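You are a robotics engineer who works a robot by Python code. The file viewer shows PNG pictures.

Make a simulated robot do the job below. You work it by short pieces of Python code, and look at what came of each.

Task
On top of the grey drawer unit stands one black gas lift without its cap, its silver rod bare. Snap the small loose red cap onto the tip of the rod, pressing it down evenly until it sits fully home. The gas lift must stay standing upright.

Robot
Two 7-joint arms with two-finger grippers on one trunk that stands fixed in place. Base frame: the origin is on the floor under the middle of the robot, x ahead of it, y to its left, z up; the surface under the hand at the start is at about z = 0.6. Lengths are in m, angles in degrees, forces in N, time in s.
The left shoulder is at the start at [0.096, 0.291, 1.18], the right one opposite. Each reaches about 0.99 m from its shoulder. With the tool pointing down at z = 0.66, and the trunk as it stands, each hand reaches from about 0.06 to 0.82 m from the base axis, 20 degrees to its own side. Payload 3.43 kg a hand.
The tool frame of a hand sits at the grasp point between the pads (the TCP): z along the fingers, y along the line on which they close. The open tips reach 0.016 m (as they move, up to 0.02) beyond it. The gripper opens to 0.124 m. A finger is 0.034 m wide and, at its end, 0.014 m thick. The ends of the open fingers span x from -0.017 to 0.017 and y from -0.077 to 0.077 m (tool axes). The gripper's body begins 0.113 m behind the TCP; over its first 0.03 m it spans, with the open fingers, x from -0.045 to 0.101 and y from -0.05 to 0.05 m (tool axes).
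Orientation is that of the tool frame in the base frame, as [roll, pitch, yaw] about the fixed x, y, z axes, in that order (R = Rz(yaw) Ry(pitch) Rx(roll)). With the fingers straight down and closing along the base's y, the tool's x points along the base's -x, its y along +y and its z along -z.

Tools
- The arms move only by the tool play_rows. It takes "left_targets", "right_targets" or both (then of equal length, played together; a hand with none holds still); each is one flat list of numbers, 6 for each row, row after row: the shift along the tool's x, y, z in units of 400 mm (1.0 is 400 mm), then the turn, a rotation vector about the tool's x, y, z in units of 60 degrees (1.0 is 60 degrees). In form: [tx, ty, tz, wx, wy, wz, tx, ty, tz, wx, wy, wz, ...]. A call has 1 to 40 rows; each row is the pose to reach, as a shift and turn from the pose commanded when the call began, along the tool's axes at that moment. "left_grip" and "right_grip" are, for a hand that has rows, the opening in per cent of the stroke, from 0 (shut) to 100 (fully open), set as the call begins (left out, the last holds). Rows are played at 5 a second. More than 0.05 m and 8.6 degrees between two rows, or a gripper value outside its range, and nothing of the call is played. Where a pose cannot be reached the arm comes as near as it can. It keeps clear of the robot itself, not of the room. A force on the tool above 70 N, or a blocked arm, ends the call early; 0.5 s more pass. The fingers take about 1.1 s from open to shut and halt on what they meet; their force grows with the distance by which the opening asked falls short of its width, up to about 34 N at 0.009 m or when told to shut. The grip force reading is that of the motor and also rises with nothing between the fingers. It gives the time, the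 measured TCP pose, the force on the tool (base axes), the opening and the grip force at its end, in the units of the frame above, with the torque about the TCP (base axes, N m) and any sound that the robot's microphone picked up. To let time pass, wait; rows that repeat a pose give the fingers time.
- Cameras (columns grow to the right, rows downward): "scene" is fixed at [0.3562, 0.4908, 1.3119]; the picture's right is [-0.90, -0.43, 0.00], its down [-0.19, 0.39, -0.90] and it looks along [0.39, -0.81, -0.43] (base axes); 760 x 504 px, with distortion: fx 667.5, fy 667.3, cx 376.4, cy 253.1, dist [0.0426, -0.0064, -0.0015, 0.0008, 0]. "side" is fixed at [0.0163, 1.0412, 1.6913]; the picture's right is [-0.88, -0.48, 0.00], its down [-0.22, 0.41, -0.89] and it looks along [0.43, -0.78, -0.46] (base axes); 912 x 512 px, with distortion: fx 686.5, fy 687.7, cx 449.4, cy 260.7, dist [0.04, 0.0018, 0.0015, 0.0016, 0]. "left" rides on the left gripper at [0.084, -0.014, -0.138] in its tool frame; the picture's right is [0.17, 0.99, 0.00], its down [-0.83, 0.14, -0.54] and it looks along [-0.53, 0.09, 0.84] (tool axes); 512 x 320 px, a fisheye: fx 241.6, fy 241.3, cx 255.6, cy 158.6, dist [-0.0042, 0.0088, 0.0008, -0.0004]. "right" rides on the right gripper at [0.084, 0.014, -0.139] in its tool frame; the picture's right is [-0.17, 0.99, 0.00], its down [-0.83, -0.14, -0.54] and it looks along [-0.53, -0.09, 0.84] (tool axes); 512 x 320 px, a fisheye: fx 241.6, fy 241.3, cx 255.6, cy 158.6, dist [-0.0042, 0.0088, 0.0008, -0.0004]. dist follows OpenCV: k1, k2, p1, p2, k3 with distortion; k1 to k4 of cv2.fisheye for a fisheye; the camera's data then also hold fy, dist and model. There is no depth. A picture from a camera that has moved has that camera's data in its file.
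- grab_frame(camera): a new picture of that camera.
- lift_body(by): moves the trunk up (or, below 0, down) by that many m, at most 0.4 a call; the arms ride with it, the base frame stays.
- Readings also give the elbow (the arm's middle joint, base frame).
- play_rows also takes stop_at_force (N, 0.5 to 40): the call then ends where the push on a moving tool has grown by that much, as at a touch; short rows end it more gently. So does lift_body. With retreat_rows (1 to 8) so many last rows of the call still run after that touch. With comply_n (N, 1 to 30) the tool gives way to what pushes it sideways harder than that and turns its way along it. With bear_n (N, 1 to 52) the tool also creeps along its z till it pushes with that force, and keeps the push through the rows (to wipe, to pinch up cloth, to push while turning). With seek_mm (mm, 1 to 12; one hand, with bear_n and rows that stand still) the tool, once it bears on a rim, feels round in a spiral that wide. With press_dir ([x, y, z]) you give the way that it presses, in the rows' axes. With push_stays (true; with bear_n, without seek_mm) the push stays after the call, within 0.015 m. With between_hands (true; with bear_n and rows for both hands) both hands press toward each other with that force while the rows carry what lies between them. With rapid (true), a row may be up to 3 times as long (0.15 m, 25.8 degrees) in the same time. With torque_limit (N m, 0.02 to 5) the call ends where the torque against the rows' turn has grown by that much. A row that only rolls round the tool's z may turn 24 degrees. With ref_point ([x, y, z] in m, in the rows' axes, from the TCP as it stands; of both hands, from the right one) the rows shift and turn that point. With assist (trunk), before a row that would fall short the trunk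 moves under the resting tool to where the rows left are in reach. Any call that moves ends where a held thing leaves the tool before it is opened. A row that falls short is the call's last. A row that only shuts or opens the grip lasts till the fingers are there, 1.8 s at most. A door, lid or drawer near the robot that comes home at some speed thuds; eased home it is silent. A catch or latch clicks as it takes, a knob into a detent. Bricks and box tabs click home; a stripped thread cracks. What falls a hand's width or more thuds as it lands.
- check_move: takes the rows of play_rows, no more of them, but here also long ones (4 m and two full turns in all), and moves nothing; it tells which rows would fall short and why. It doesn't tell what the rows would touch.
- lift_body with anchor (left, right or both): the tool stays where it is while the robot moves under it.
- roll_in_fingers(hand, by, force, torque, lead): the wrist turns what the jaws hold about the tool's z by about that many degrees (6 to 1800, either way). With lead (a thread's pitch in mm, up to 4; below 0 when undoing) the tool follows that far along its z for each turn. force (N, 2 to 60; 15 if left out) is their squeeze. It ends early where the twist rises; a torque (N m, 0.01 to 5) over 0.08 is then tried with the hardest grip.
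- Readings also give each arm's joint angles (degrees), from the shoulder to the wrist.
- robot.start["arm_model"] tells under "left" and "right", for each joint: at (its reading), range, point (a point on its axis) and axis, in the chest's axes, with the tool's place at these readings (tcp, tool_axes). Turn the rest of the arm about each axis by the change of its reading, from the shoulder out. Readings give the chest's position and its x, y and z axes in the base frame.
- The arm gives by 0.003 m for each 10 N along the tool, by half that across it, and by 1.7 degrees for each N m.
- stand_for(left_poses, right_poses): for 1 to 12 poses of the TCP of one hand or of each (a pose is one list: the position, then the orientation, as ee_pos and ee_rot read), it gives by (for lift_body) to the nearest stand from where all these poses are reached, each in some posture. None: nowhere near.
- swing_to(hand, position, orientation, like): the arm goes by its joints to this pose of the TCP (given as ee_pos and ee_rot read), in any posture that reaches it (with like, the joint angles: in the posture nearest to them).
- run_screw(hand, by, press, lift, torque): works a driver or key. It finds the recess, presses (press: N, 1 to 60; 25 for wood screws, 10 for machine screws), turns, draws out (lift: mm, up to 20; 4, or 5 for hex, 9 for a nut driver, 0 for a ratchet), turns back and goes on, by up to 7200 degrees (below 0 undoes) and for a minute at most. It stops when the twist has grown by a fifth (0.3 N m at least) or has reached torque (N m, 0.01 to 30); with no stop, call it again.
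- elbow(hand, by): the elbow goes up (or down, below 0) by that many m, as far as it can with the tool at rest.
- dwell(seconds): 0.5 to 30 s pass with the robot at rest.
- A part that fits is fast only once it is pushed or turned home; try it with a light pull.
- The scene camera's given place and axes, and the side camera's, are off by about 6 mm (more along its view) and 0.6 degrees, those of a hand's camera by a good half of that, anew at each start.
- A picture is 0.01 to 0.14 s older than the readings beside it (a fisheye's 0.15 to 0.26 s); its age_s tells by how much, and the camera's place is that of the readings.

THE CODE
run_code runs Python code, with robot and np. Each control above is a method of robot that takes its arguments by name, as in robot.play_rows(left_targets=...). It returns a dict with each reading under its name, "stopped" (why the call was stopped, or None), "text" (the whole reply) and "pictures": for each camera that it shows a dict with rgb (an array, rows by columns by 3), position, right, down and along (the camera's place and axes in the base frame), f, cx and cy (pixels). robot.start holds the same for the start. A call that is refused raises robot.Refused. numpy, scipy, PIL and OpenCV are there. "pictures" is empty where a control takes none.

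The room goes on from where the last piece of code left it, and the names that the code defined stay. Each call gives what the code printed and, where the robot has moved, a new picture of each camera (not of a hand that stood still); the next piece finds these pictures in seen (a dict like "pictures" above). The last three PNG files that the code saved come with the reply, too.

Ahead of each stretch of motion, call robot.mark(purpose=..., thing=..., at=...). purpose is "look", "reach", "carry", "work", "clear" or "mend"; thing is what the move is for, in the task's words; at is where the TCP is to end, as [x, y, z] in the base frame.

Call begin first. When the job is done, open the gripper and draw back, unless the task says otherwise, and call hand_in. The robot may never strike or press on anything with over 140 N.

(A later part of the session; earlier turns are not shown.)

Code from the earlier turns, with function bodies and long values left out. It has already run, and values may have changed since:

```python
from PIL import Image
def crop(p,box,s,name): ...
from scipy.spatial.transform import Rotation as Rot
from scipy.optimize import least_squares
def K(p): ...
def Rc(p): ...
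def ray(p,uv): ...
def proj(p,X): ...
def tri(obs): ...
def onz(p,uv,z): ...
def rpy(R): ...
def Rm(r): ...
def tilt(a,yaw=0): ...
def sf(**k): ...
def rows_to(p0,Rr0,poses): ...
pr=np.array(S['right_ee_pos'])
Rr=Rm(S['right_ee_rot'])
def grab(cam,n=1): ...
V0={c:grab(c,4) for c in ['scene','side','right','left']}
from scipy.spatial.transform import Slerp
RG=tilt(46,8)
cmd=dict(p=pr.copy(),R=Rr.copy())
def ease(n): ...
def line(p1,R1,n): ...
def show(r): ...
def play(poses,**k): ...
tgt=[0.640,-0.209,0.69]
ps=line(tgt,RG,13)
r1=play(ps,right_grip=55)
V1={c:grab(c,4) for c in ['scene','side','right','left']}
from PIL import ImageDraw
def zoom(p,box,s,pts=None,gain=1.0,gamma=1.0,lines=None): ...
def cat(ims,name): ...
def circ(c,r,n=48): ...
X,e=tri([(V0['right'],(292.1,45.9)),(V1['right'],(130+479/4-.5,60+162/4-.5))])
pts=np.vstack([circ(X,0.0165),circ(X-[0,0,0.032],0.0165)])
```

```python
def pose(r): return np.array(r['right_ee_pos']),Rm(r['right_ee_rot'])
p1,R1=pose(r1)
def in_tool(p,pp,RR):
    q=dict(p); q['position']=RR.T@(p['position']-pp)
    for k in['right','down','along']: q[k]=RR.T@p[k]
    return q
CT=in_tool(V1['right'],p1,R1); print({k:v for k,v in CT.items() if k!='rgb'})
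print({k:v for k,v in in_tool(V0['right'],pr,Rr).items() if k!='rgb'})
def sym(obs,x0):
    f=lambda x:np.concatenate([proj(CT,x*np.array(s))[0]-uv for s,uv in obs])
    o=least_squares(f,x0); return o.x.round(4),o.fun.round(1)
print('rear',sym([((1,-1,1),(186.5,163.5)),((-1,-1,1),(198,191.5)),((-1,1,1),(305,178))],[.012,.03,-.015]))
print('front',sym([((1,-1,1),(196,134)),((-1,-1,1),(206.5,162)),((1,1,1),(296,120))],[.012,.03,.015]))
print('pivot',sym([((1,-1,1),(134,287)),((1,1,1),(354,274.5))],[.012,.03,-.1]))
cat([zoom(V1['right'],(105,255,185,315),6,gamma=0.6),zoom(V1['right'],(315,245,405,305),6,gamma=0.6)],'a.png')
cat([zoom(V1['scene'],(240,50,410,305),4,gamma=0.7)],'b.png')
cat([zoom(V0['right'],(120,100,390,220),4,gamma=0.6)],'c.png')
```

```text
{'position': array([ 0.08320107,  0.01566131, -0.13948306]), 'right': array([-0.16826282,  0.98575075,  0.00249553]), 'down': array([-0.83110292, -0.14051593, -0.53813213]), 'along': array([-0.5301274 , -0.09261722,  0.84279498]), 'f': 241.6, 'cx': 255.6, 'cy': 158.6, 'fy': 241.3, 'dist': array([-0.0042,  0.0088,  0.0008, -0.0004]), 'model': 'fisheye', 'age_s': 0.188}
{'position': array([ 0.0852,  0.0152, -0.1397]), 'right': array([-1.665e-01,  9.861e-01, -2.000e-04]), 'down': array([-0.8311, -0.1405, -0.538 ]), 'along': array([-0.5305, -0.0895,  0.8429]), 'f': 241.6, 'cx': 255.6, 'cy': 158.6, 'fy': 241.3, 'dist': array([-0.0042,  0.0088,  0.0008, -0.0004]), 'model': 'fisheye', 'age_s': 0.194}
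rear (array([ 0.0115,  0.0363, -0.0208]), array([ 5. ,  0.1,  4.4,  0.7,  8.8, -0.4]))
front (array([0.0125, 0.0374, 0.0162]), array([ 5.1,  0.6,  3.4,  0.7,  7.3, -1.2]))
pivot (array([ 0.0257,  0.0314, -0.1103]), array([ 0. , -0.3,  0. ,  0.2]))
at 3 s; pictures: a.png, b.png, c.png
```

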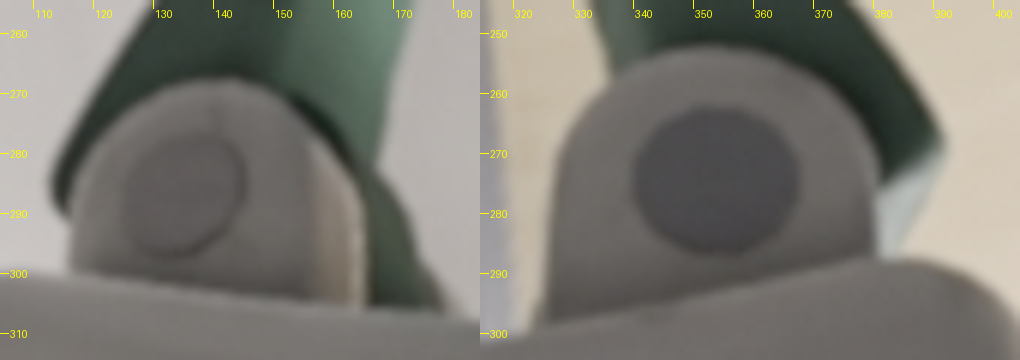

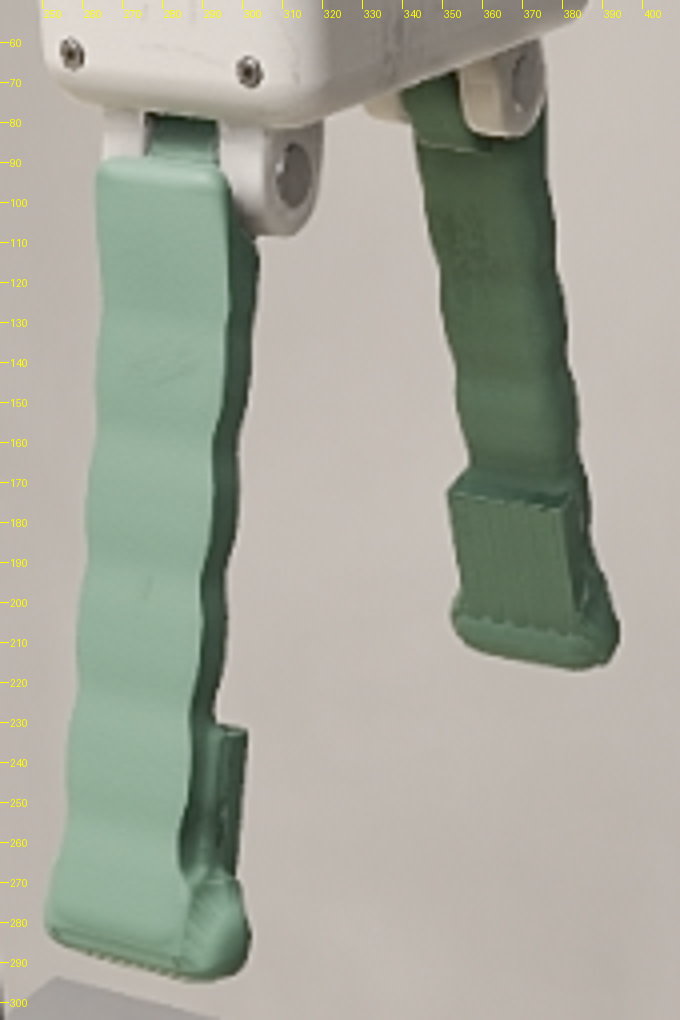

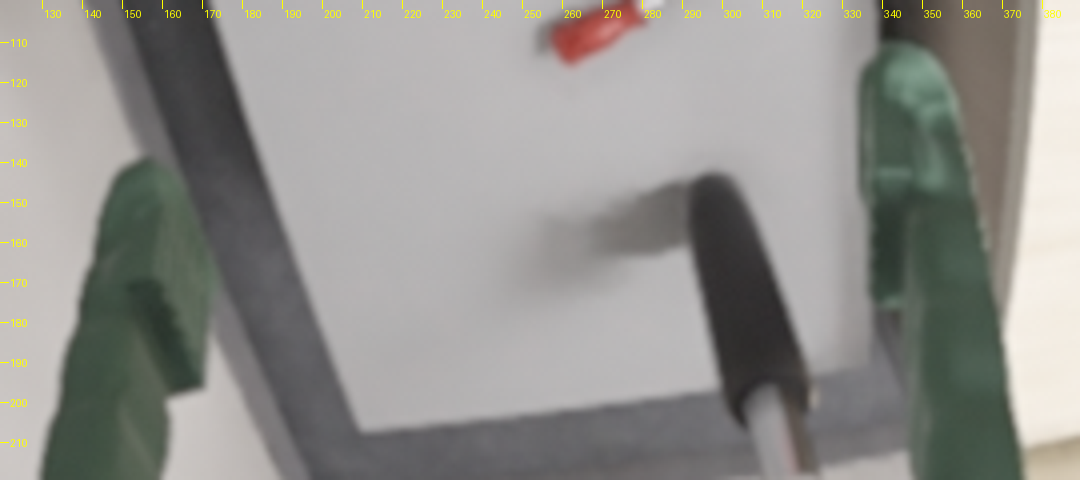

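```python
q=in_tool(V1['right'],cmd['p'],cmd['R']);print(q['position'],q['right'],q['along'])
print(r1['pictures']['right']['position'] if r1['pictures'] else None,V1['right']['position'])
CN=np.array([0.084,0.014,-0.139])
RN=Rot.from_matrix(np.array([[-0.1672,0.9859,0],[-0.8308,-0.1409,-0.5385],[-0.5309,-0.0900,0.8426]]).T).as_matrix()
CNL=np.array([0.084,-0.014,-0.138]);RNL=Rot.from_matrix(np.array([[0.1672,0.9859,0],[-0.8308,0.1409,-0.5385],[-0.5309,0.0900,0.8426]]).T).as_matrix()
def tool_of(p,left=False):
    R=Rot.from_matrix(Rc(p)).as_matrix()@(RNL if left else RN).T; return p['position']-R@(CNL if left else CN),R
for v in (V0,V1): 
    a,b=tool_of(v['right']);print(a,rpy(b))
a,b=tool_of(V0['left'],True);print(a,rpy(b))
cat([zoom(V0['scene'],(200,238,245,300),12),zoom(V0['side'],(352,250,385,292),14)],'a.png')
cat([zoom(V0['right'],(298,190,335,235),14),zoom(V1['right'],(238,240,275,290),14)],'b.png')
cat([zoom(V0['right'],(250,85,305,120),8),zoom(V0['scene'],(305,395,340,435),8),zoom(V0['left'],(110,105,150,130),8)],'c.png')
```

```text
[ 0.08344477  0.01675485 -0.13808967] [-0.16586446  0.98615819  0.00203396] [-0.52887994 -0.09068743  0.84378799]
None [ 0.4819 -0.2143  0.7259]
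[ 0.69543698 -0.29030947  1.02825285] [ 1.79985651e+02 -2.97852252e-02 -1.79961963e+02]
[ 0.64056754 -0.20625475  0.68939127] [-179.82661161   45.8531496  -171.88945776]
[0.58177354 0.10666747 1.11135165] [ 1.79979082e+02  3.17242468e-02 -1.79988353e+02]
at 3 s; pictures: a.png, b.png, c.png
```

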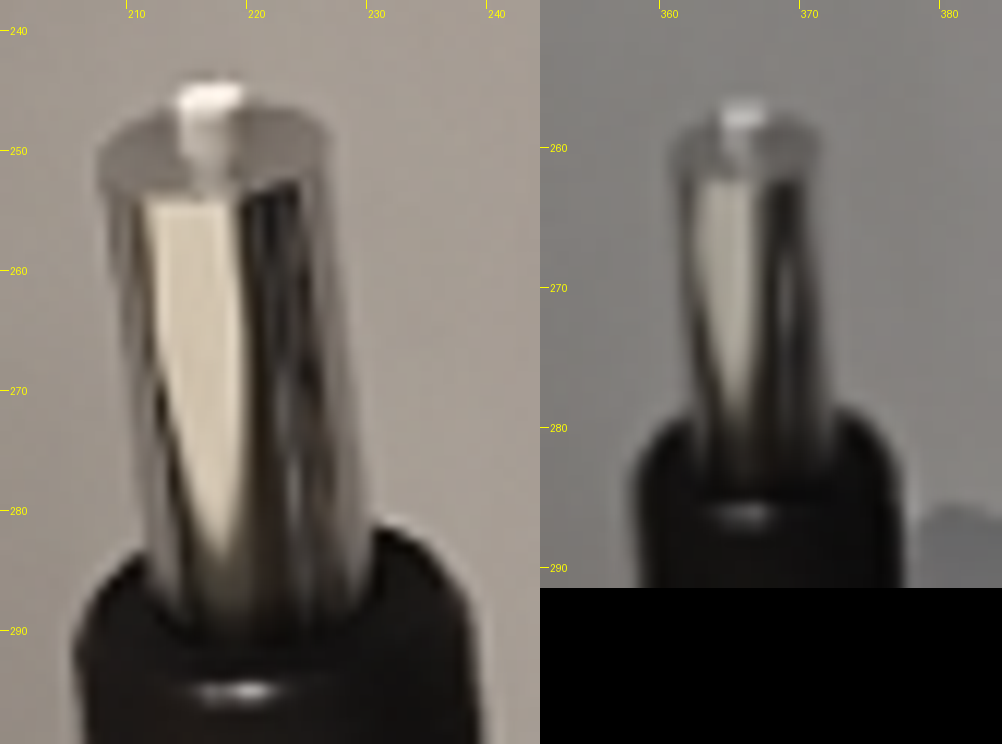

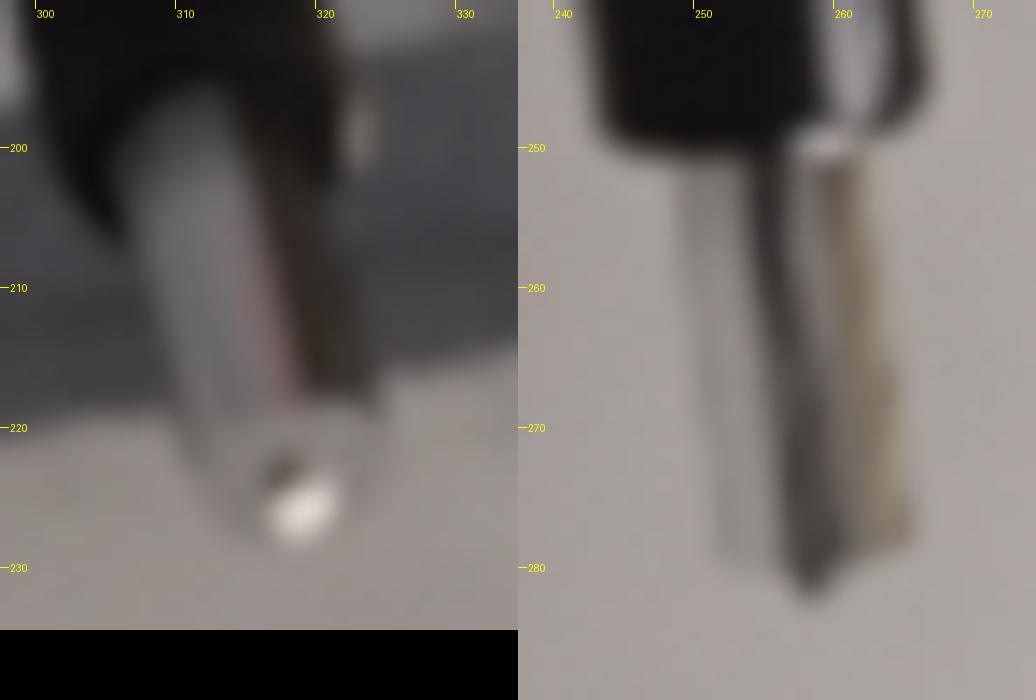

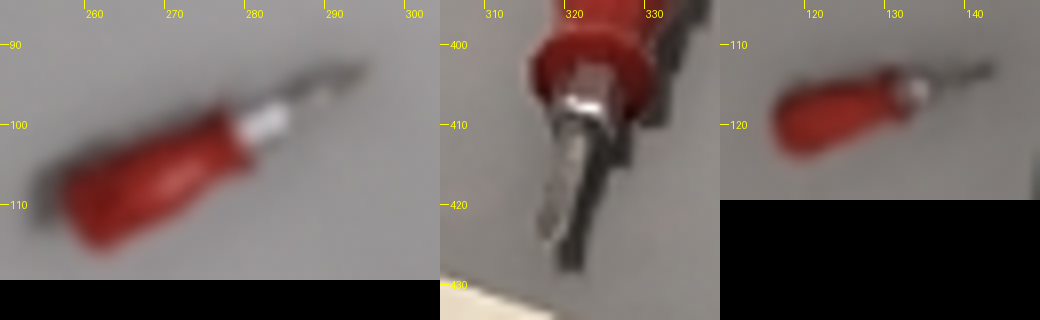

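```python
views={'s':('scene',V0['scene']),'d':('side',V0['side']),'l':('left',V0['left']),'r0':('right',V0['right']),'r1':('right',V1['right'])}
def adj(p,e):
    R=Rc(p)@Rot.from_rotvec(e[3:]).as_matrix();q=dict(p);q['position']=p['position']+Rc(p)@e[:3]
    q['right'],q['down'],q['along']=R.T;return q
W={'cap':[('s',(386.5,437.3),.4),('r0',(292.1,46.3),.4),('r1',(249.3,100.0),.4),('l',(140.6,77.5),.5),('d',(460.6,372),1)],
   'pin':[('s',(216.9,245.5),.4),('d',(366,257.7),.4),('r0',(319.1,225.6),.4),('r1',(258.6,281.7),.7),('l',(111.3,212),.6)],
   'sd':[('s',(318.3,425.5),1),('r0',(295.5,92.7),1),('r1',(246,123),1.5),('l',(143.7,112.7),1)],
   'c1':[('s',(253.5,293.6),.7),('r0',(209.3,207.8),.7),('d',(380,285.2),.7)],
   'c2':[('s',(504,362),1),('r0',(155.5,35.5),1),('d',(540,334),1),('l',(68,47),1.5)],
   'dc':[('s',(477,490),1),('d',(500,390),1),('l',(184,15),1)]}
# tool points: name -> (view, signs, uv, sigma, tool pose key)
T={'rear':[('r1',(1,-1,1),(186.5,163.5),1,'r1'),('r1',(-1,-1,1),(198,191.5),1,'r1'),('r1',(-1,1,1),(305,178),1,'r1'),('s',(-1,-1,1),(428.5,382),1,'r1'),('s',(1,-1,1),(437,393.5),1,'r1'),('s',(-1,1,1),(413,415.5),1,'r1')],
   'piv':[('r1',(1,-1,1),(135,287),.7,'r1'),('r1',(1,1,1),(353.7,274.5),.7,'r1'),('s',(1,1,1),(312.2,92.5),2,'l'),('s',(1,-1,1),(370.5,69),2,'l'),('s',(-1,1,1),(458,388.7),1,'r1')]}
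T0={'rear':[.012,.035,-.02],'piv':[.024,.032,-.108]}
def solve():
    cams=['scene','side','left','right'];tv=[k for k in views if views[k][0] in('left','right')]
    x0=np.concatenate([np.zeros(24+3*len(tv))]+[tri([(views[v][1],uv) for v,uv,_ in o])[0] for o in W.values()]+[T0[k] for k in T])
    def un(x):
        E={c:x[6*i:6*i+6] for i,c in enumerate(cams)};i=24
        D={k:x[i+3*j:i+3*j+3] for j,k in enumerate(tv)};i+=3*len(tv)
        XW={k:x[i+3*j:i+3*j+3] for j,k in enumerate(W)};i+=3*len(W)
        XT={k:x[i+3*j:i+3*j+3] for j,k in enumerate(T)}
        C={}
        for k,(c,p) in views.items():
            q=adj(p,E[c])
            if k in D:q['position']=q['position']+D[k]
            C[k]=q
        return E,D,XW,XT,C
    def f(x,v=False):
        E,D,XW,XT,C=un(x);r=[]
        for c in cams:
            s=1 if c in('scene','side') else .55
            r+=list(E[c]/(s*np.array([.005,.005,.009,.008,.008,.008])))
        for k in D:r+=list(D[k]/.0006)
        for k,o in W.items():
            for vv,uv,s in o:
                e=proj(C[vv],XW[k])[0]-uv;r+=list(e/s)
                if v:print(k,vv,e.round(1),end='; ')
        for k,o in T.items():
            for vv,sg,uv,s,tk in o:
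                a,b=tool_of(views[tk][1],tk=='l')
                e=proj(C[vv],a+D[tk]+b@(XT[k]*sg))[0]-uv;r+=list(e/s)
                if v:print(k,vv,e.round(1),end='; ')
        r.append((XW['c1'][2]-XW['c2'][2])/.0005)
        return np.array(r)
    o=least_squares(f,x0,x_scale=1e-3,loss='soft_l1');f(o.x,True);print()
    sd=np.sqrt(np.diag(np.linalg.inv(o.jac.T@o.jac)))
    E,D,XW,XT,C=un(o.x);_,_,sW,_,_=un(sd)
    for c in E:print(c,(E[c][:3]*1e3).round(1),np.degrees(E[c][3:]).round(2))
    for k in XW:print(k,XW[k].round(4),sW[k].round(4))
    print({k:v.round(4) for k,v in XT.items()})
    return E,XW,XT,C
E,XW,XT,C=solve()
```

```text
cap s [ 0.1 -0.1]; cap r0 [0.1 0.1]; cap r1 [-0. -0.]; cap l [ 0.3 -0. ]; cap d [-0.2 -0.4]; pin s [0.1 0.1]; pin d [-0.1  0. ]; pin r0 [0. 0.]; pin r1 [0.1 0. ]; pin l [-0.7  0.5]; sd s [ 0.1 -0.6]; sd r0 [0.2 0.2]; sd r1 [-0.  -0.7]; sd l [ 0.6 -0.4]; c1 s [-0.2 -0.1]; c1 r0 [-0.2 -0.3]; c1 d [0.1 0.1]; c2 s [ 0.  -0.1]; c2 r0 [0.2 0. ]; c2 d [-0.4  0.1]; c2 l [-1.7 -1.1]; dc s [-0.1 -0. ]; dc d [ 0.8 -0.1]; dc l [0.2 0.4]; rear r1 [0.3 0.3]; rear r1 [-0.3  0.5]; rear r1 [ 0.8 -0.3]; rear s [-2.2  1. ]; rear s [-0.3  0.8]; rear s [ 0.3 -1.3]; piv r1 [-0.1  0.3]; piv r1 [-0.1 -0.3]; piv s [ 0.  -0.4]; piv s [-0.3 -0.4]; piv s [0.4 0.3]; 
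scene [-1.6  0.9  8. ] [-1.09 -0.4  -0.08]
side [-0.1  0.2  0.1] [-0.19 -0.4  -0.3 ]
left [ 1.4  2.  -5.8] [-0.22 -0.01  0.13]
right [ 4.4  0.8 -1.8] [-0.11  0.39  0.02]
cap [ 0.6796 -0.1988  0.6313] [0.0015 0.001  0.0014]
pin [ 0.9618 -0.2084  0.8786] [0.0015 0.0016 0.0019]
sd [ 0.7969 -0.2005  0.6087] [0.0021 0.0019 0.0025]
c1 [ 1.1433 -0.5138  0.5934] [0.0039 0.0045 0.0034]
c2 [ 0.5908 -0.5073  0.5934] [0.0023 0.0036 0.0034]
dc [ 0.5013 -0.0522  0.7448] [0.002  0.0038 0.0045]
{'rear': array([ 0.0114,  0.0354, -0.0218]), 'piv': array([ 0.0125,  0.0384, -0.1051])}
at 3 s; pictures: none, as the robot has not moved
```

```python
cmd['p']=np.array([0.6405,-0.2066,0.6894])
fw=np.array([np.cos(np.radians(8)),np.sin(np.radians(8)),0]);lf=np.array([-fw[1],fw[0],0])
G=XW['cap']-0.005*fw;G[2]=0.632
robot.mark(purpose='reach',thing='small loose red cap',at=G.tolist())
r2=play(line(G,RG,7))
V2={c:grab(c,4) for c in ['scene','right']}
print(G,tool_of(V2['right'])[0])
cat([zoom(V2['right'],(165,95,335,205),6,gamma=0.7)],'a.png')
cat([zoom(V2['scene'],(345,390,485,480),7,gamma=0.8)],'b.png')
```

```text
stopped None
t: 4.8
right_ee_pos: [0.6726, -0.2005, 0.632]
right_ee_rot: [180.0, 45.9, -171.9]
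right_ft_force: [0.3, -0.3, 0.5]
right_moment: [-0.01, 0.02, 0.02]
right_width: 0.0684
right_grip_force: 0.1
right_joint angles: [103.3, 32.1, -122.0, 93.0, -3.0, -49.1, 113.8]
right_elbow: [0.4068, -0.4697, 1.043]
right joints allow a turn about the tool's z of: [180.0, -310.0]
trunk travel left (down, up): [-0.332, 0.259]
chest position: [0.0794, -0.0004, 1.1905]
[ 0.67466832 -0.19949384  0.632     ] [ 0.67443057 -0.19949745  0.63357089]
at 5 s; pictures: scene, right, side, a.png, b.png
```

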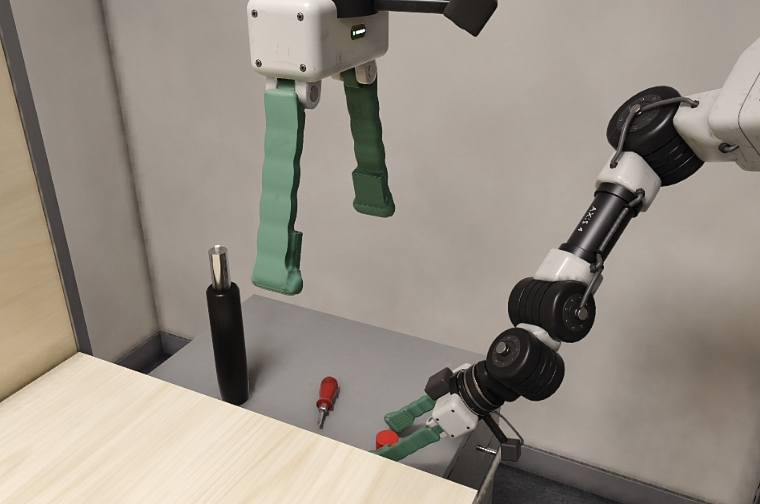

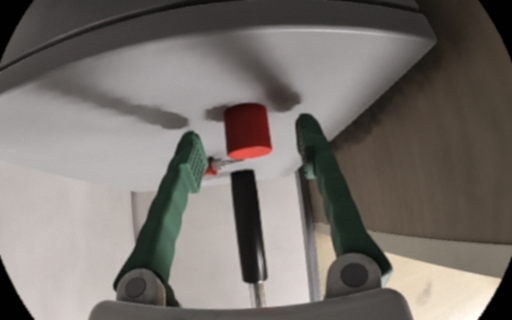

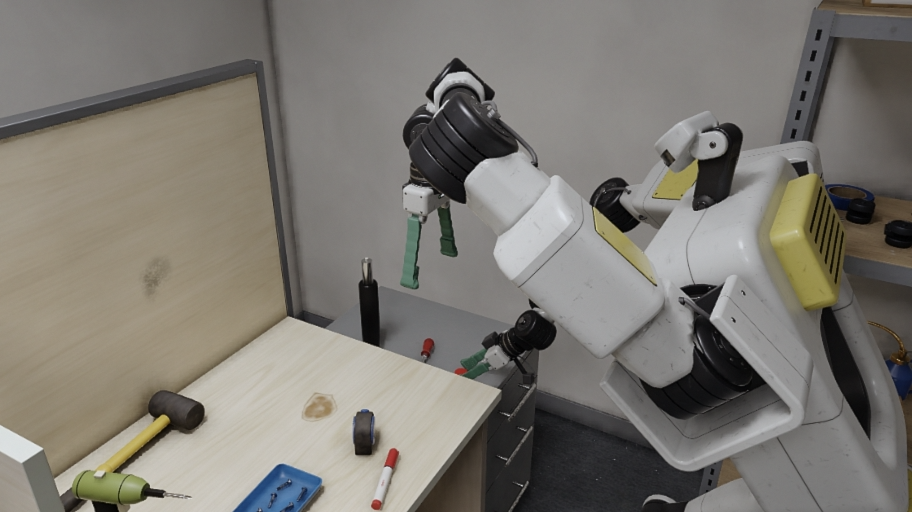

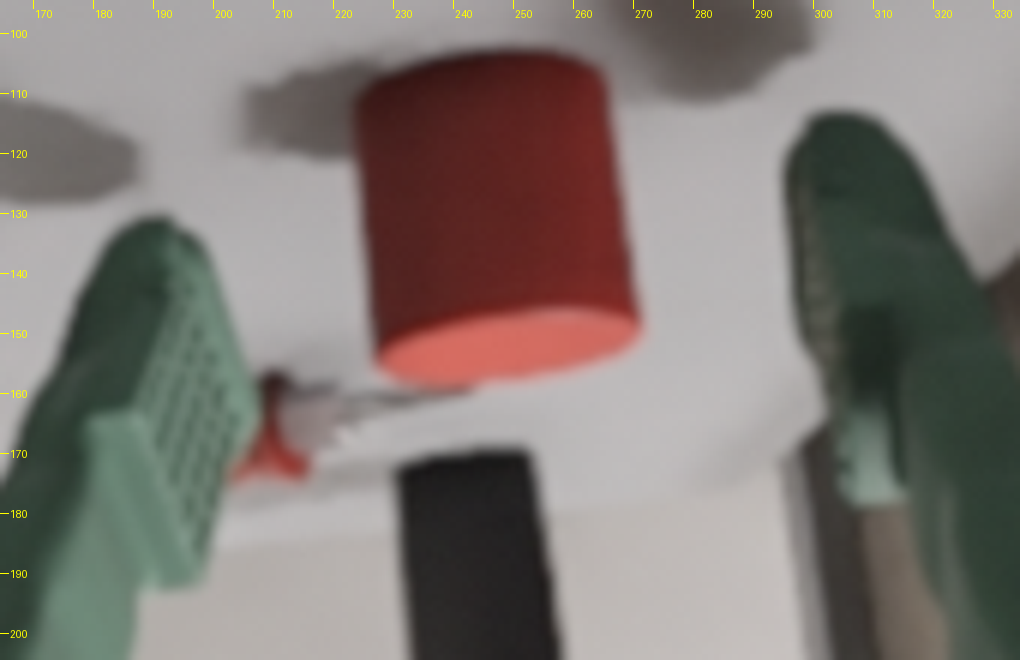

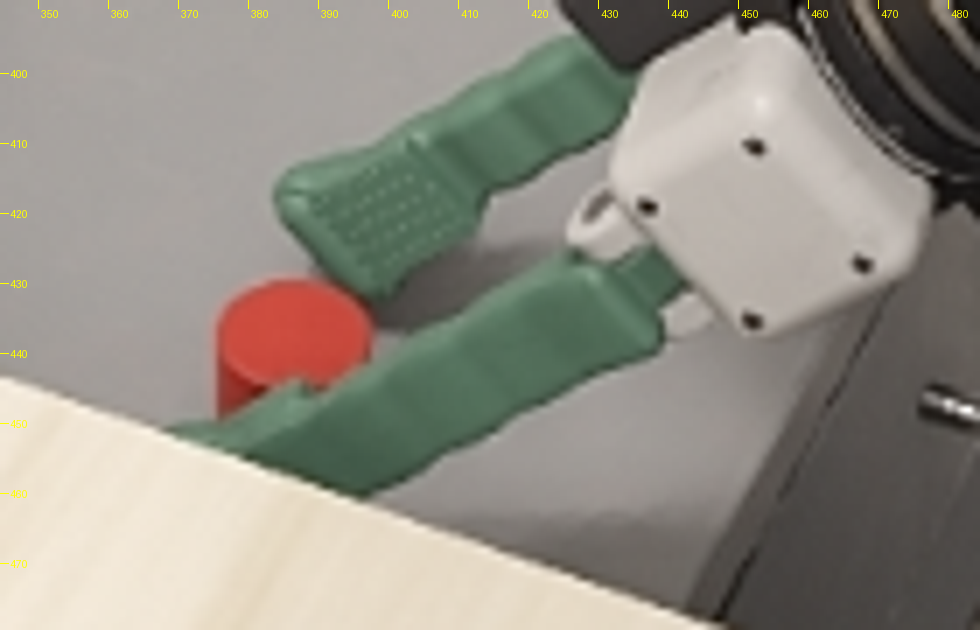

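```python
views['r2']=('right',V2['right'])
W['cap'].append(('r2',(249.3,152.2),.4))
T['rear']+=[('s',(-1,-1,1),(403,410),1,'r2'),('s',(1,-1,1),(412.5,421.5),1,'r2'),('s',(-1,1,1),(387,443.3),1,'r2')]
T['piv'].append(('s',(-1,1,1),(429.7,419),1,'r2'))
T['s1']=[('s',(-1,1,1),(466,388),.4,'r1'),('s',(1,1,1),(481.4,405.3),.4,'r1'),('s',(-1,1,1),(436.9,419),.4,'r2'),('s',(1,1,1),(452,435.4),.4,'r2'),('s',(-1,1,1),(257.3,62.8),1,'l'),('s',(1,1,1),(301.7,67.7),1,'l')]
T['s2']=[('s',(-1,1,1),(482.3,378.6),.4,'r1'),('s',(1,1,1),(498,396.2),.4,'r1'),('s',(-1,1,1),(452.4,410.5),.4,'r2'),('s',(1,1,1),(467.8,427.2),.4,'r2')]
T0['s1']=[.015,.05,-.125];T0['s2']=[.015,.05,-.15]
E,XW,XT,C=solve()
a,b=tool_of(V2['right']);d=XW['cap']-a;print(d@fw,d@lf,d[2])
pts=np.vstack([circ(XW['cap'],0.016),circ(XW['cap']-[0,0,0.031],0.016)])
cat([zoom(V2['right'],(210,95,285,170),10,proj(C['r2'],pts))],'a.png')
```

```text
cap s [0.1 0.1]; cap r0 [0.1 0.1]; cap r1 [0.1 0.1]; cap l [ 0.4 -0. ]; cap d [-0.1 -0.3]; cap r2 [-0.1 -0. ]; pin s [0.1 0.1]; pin d [-0.  0.]; pin r0 [0. 0.]; pin r1 [ 0.1 -0.1]; pin l [-0.7  0.6]; sd s [ 0.1 -0.6]; sd r0 [0.2 0.3]; sd r1 [-0.  -0.7]; sd l [ 0.6 -0.3]; c1 s [-0.2 -0.2]; c1 r0 [-0.2 -0.3]; c1 d [0.  0.2]; c2 s [ 0.1 -0.1]; c2 r0 [0.2 0.1]; c2 d [-0.4  0.2]; c2 l [-1.6 -1.1]; dc s [-0.1  0.1]; dc d [ 0.8 -0.2]; dc l [0.2 0.4]; rear r1 [0.1 0.1]; rear r1 [-0.4  0.4]; rear r1 [ 1.2 -0.4]; rear s [-2.1  1.1]; rear s [-0.1  1. ]; rear s [ 0.3 -0.8]; rear s [-0.7  0.3]; rear s [-0.  -0.3]; rear s [ 1.2 -0.7]; piv r1 [-0.1  0.4]; piv r1 [-0.1 -0.4]; piv s [0.2 0.7]; piv s [-0.2  0.4]; piv s [ 0.5 -0.1]; piv s [ 0.9 -0.1]; s1 s [-0.3  0.1]; s1 s [-0.  -0.1]; s1 s [0. 0.]; s1 s [ 0. -0.]; s1 s [-0.  -0.1]; s1 s [ 0.  -0.4]; s2 s [-0.   0.1]; s2 s [ 0.1 -0. ]; s2 s [-0. -0.];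 s2 s [-0.1 -0. ]; 
scene [-0.8 -1.1  9. ] [-1.18 -0.46 -0.05]
side [ 0.3 -0.5  1.1] [-0.2  -0.42 -0.28]
left [ 1.4  2.1 -6. ] [-0.24 -0.01  0.12]
right [ 4.2  0.6 -2.2] [-0.16  0.44  0.03]
cap [ 0.6798 -0.1986  0.6318] [0.0014 0.0007 0.0013]
pin [ 0.9616 -0.2082  0.8793] [0.0014 0.0015 0.0018]
sd [ 0.7971 -0.2003  0.6093] [0.0021 0.0018 0.0024]
c1 [ 1.1435 -0.5134  0.5937] [0.0037 0.0043 0.0034]
c2 [ 0.5912 -0.507   0.5937] [0.0022 0.0035 0.0034]
dc [ 0.5015 -0.0521  0.746 ] [0.002  0.0037 0.0045]
{'rear': array([ 0.0115,  0.0357, -0.0217]), 'piv': array([ 0.0132,  0.0382, -0.1056]), 's1': array([ 0.015 ,  0.0513, -0.1229]), 's2': array([ 0.015 ,  0.051 , -0.1499])}
0.0054423596033337145 0.00013235318686522857 -0.001767465039308913
at 5 s; pictures: a.png
```

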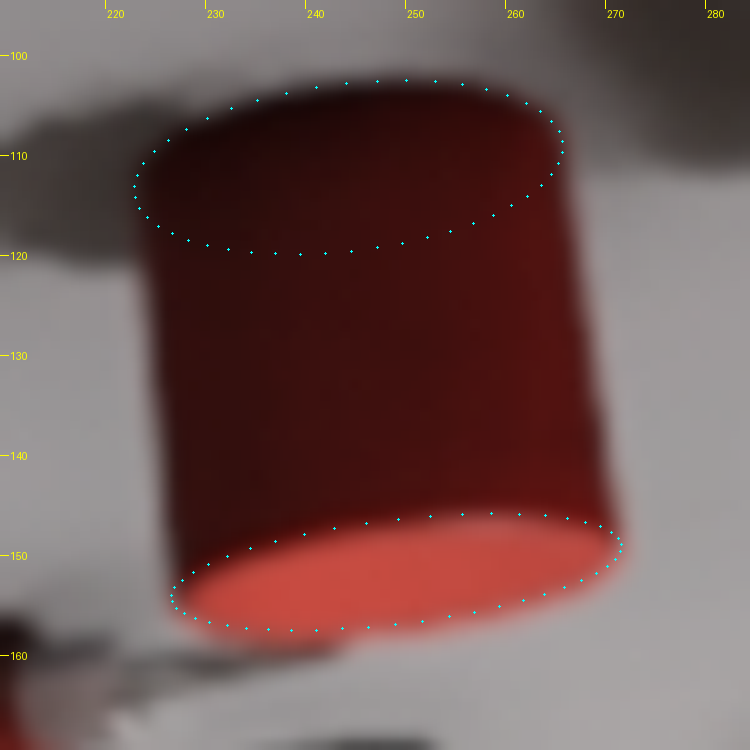

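```python
robot.mark(purpose='reach',thing='small loose red cap',at=G.tolist())
r3=play([(cmd['p'],RG)],right_grip=0)
V3={c:grab(c,4) for c in ['scene','right']}
cat([zoom(V3['right'],(190,90,310,200),9,proj(C['r2'],pts),gamma=0.7)],'a.png')
cat([zoom(V3['scene'],(345,390,485,480),7,proj(C['s'],pts[:48:2]),gamma=0.8)],'b.png')
```

```text
stopped None
t: 5.8
right_ee_pos: [0.6738, -0.2015, 0.6328]
right_ee_rot: [180.0, 45.9, -171.9]
right_ft_force: [0.0, -0.4, 0.1]
right_mean force: [0.16, 0.35, 0.12]
right_moment: [-0.02, 0.05, 0.01]
right_width: 0.0332
right_grip_force: 33.6
right_joint angles: [103.2, 32.0, -122.0, 92.9, -2.9, -49.0, 113.7]
right_elbow: [0.4059, -0.4727, 1.0408]
right joints allow a turn about the tool's z of: [180.0, -310.0]
trunk travel left (down, up): [-0.332, 0.259]
chest position: [0.0795, -0.0003, 1.1905]
at 6 s; pictures: scene, right, side, a.png, b.png
```

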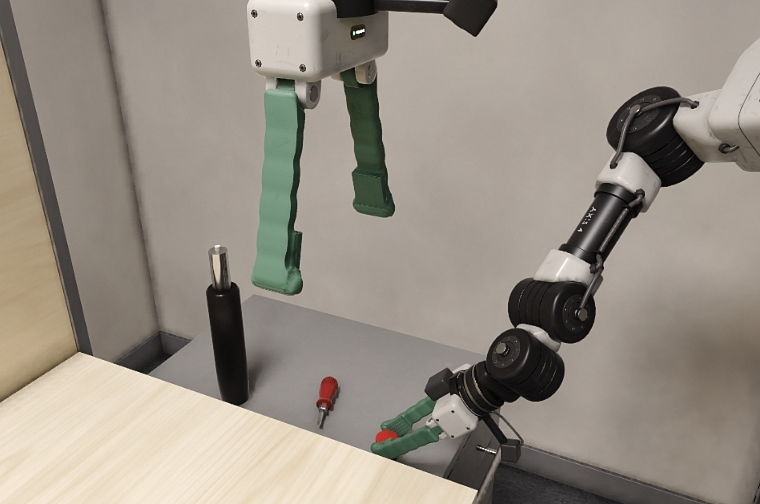

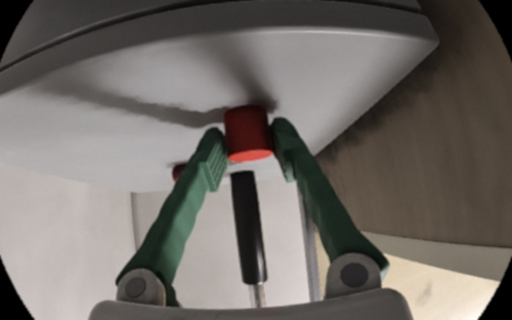

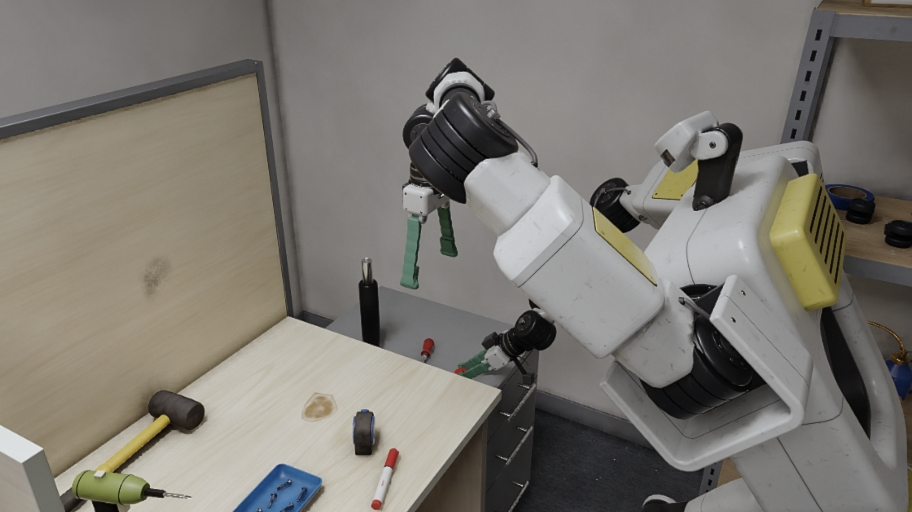

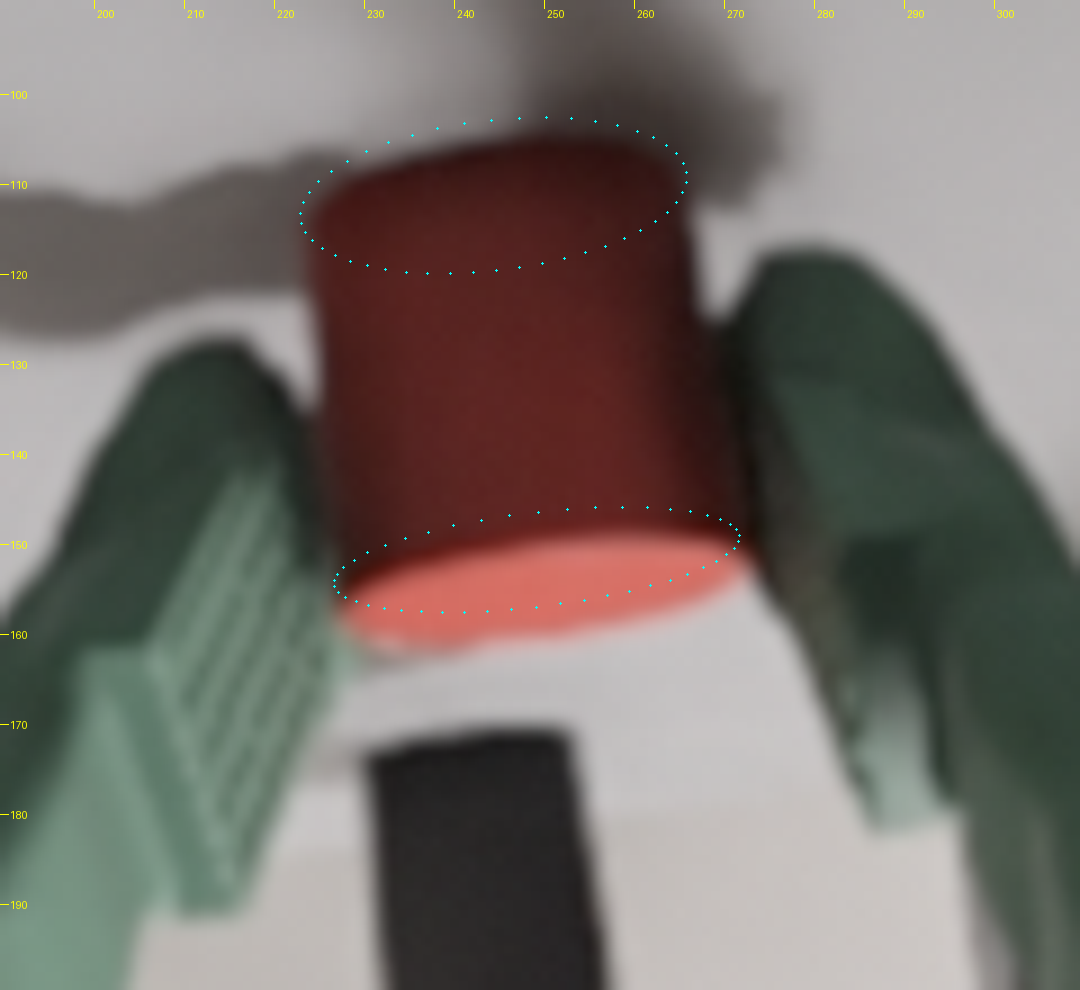

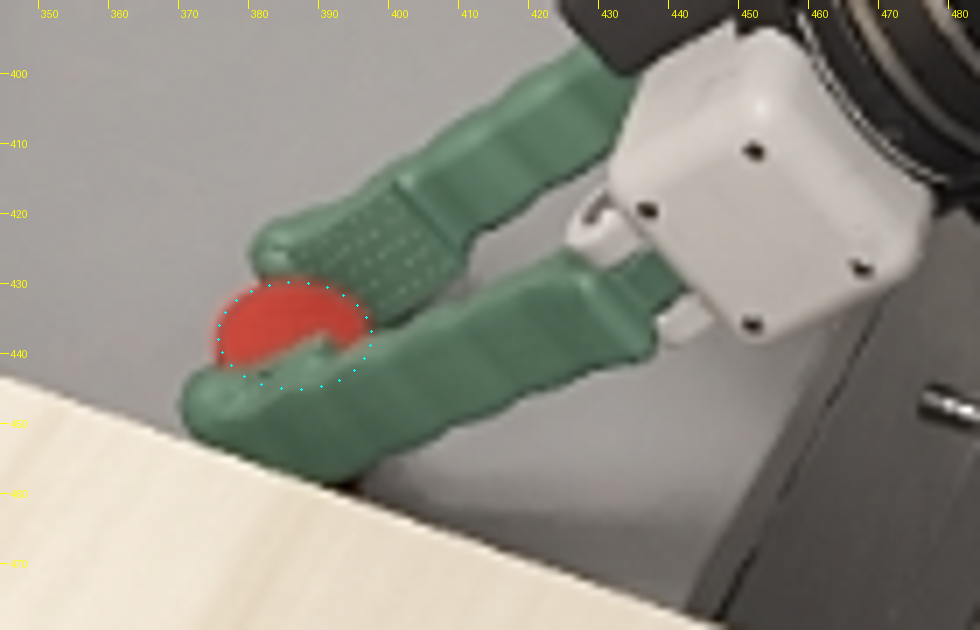

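```python
H=XW['pin']-0.0055*fw;H[2]=0.920
def bez(Ps,n):
    Ps=np.array(Ps,float);t=np.linspace(0,1,400)[:,None]
    c=(1-t)**3*Ps[0]+3*t*(1-t)**2*Ps[1]+3*t*t*(1-t)*Ps[2]+t**3*Ps[3]
    s=np.r_[0,np.cumsum(np.linalg.norm(np.diff(c,axis=0),axis=1))]
    return [np.array([np.interp(e*s[-1],s,c[:,k]) for k in range(3)]) for e in ease(n)]
path=bez([cmd['p'],cmd['p']+[0,0,0.2],[0.82,-0.206,0.985],H],20)
print(np.round(path,3)[-7:])
ps=[(p,RG) for p in path]
c=robot.check_move(right_targets=rows_to(cmd['p'],cmd['R'],ps))['text'];print(c)
if 'every row' in c:
    robot.mark(purpose='carry',thing='small loose red cap',at=H.tolist())
    r4=play(ps)
    V4={c:grab(c,5) for c in ['side','scene','right','left']}
    print(H,tool_of(V4['right'])[0])
    cat([zoom(V4['right'],(190,10,310,180),6,gamma=0.7)],'a.png')
    cat([zoom(V4['scene'],(185,190,265,300),8,gamma=0.8),zoom(V4['side'],(345,225,390,292),10)],'b.png')
    cat([zoom(V4['left'],(75,185,135,245),12)],'c.png')
```

```text
[[ 0.856 -0.206  0.931]
 [ 0.884 -0.207  0.935]
 [ 0.909 -0.208  0.934]
 [ 0.929 -0.208  0.93 ]
 [ 0.944 -0.209  0.925]
 [ 0.953 -0.209  0.921]
 [ 0.956 -0.209  0.92 ]]
every row is in reach
stopped None
t: 10.0
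right_ee_pos: [0.9551, -0.2101, 0.9211]
right_ee_rot: [179.9, 45.9, -172.0]
right_ft_force: [-1.3, -0.1, 0.4]
right_moment: [0.0, 0.02, -0.01]
right_width: 0.0328
right_grip_force: 33.9
right_joint angles: [124.2, 15.2, -99.3, 44.7, -40.7, -10.5, 110.2]
right_elbow: [0.4737, -0.3621, 1.176]
right joints allow a turn about the tool's z of: [230.0, -320.0]
trunk travel left (down, up): [-0.332, 0.259]
chest position: [0.0796, -0.001, 1.1934]
[ 0.95611001 -0.20900166  0.92      ] [ 0.95510296 -0.20971716  0.92099257]
at 10 s; pictures: scene, right, side, a.png, b.png, c.png
```

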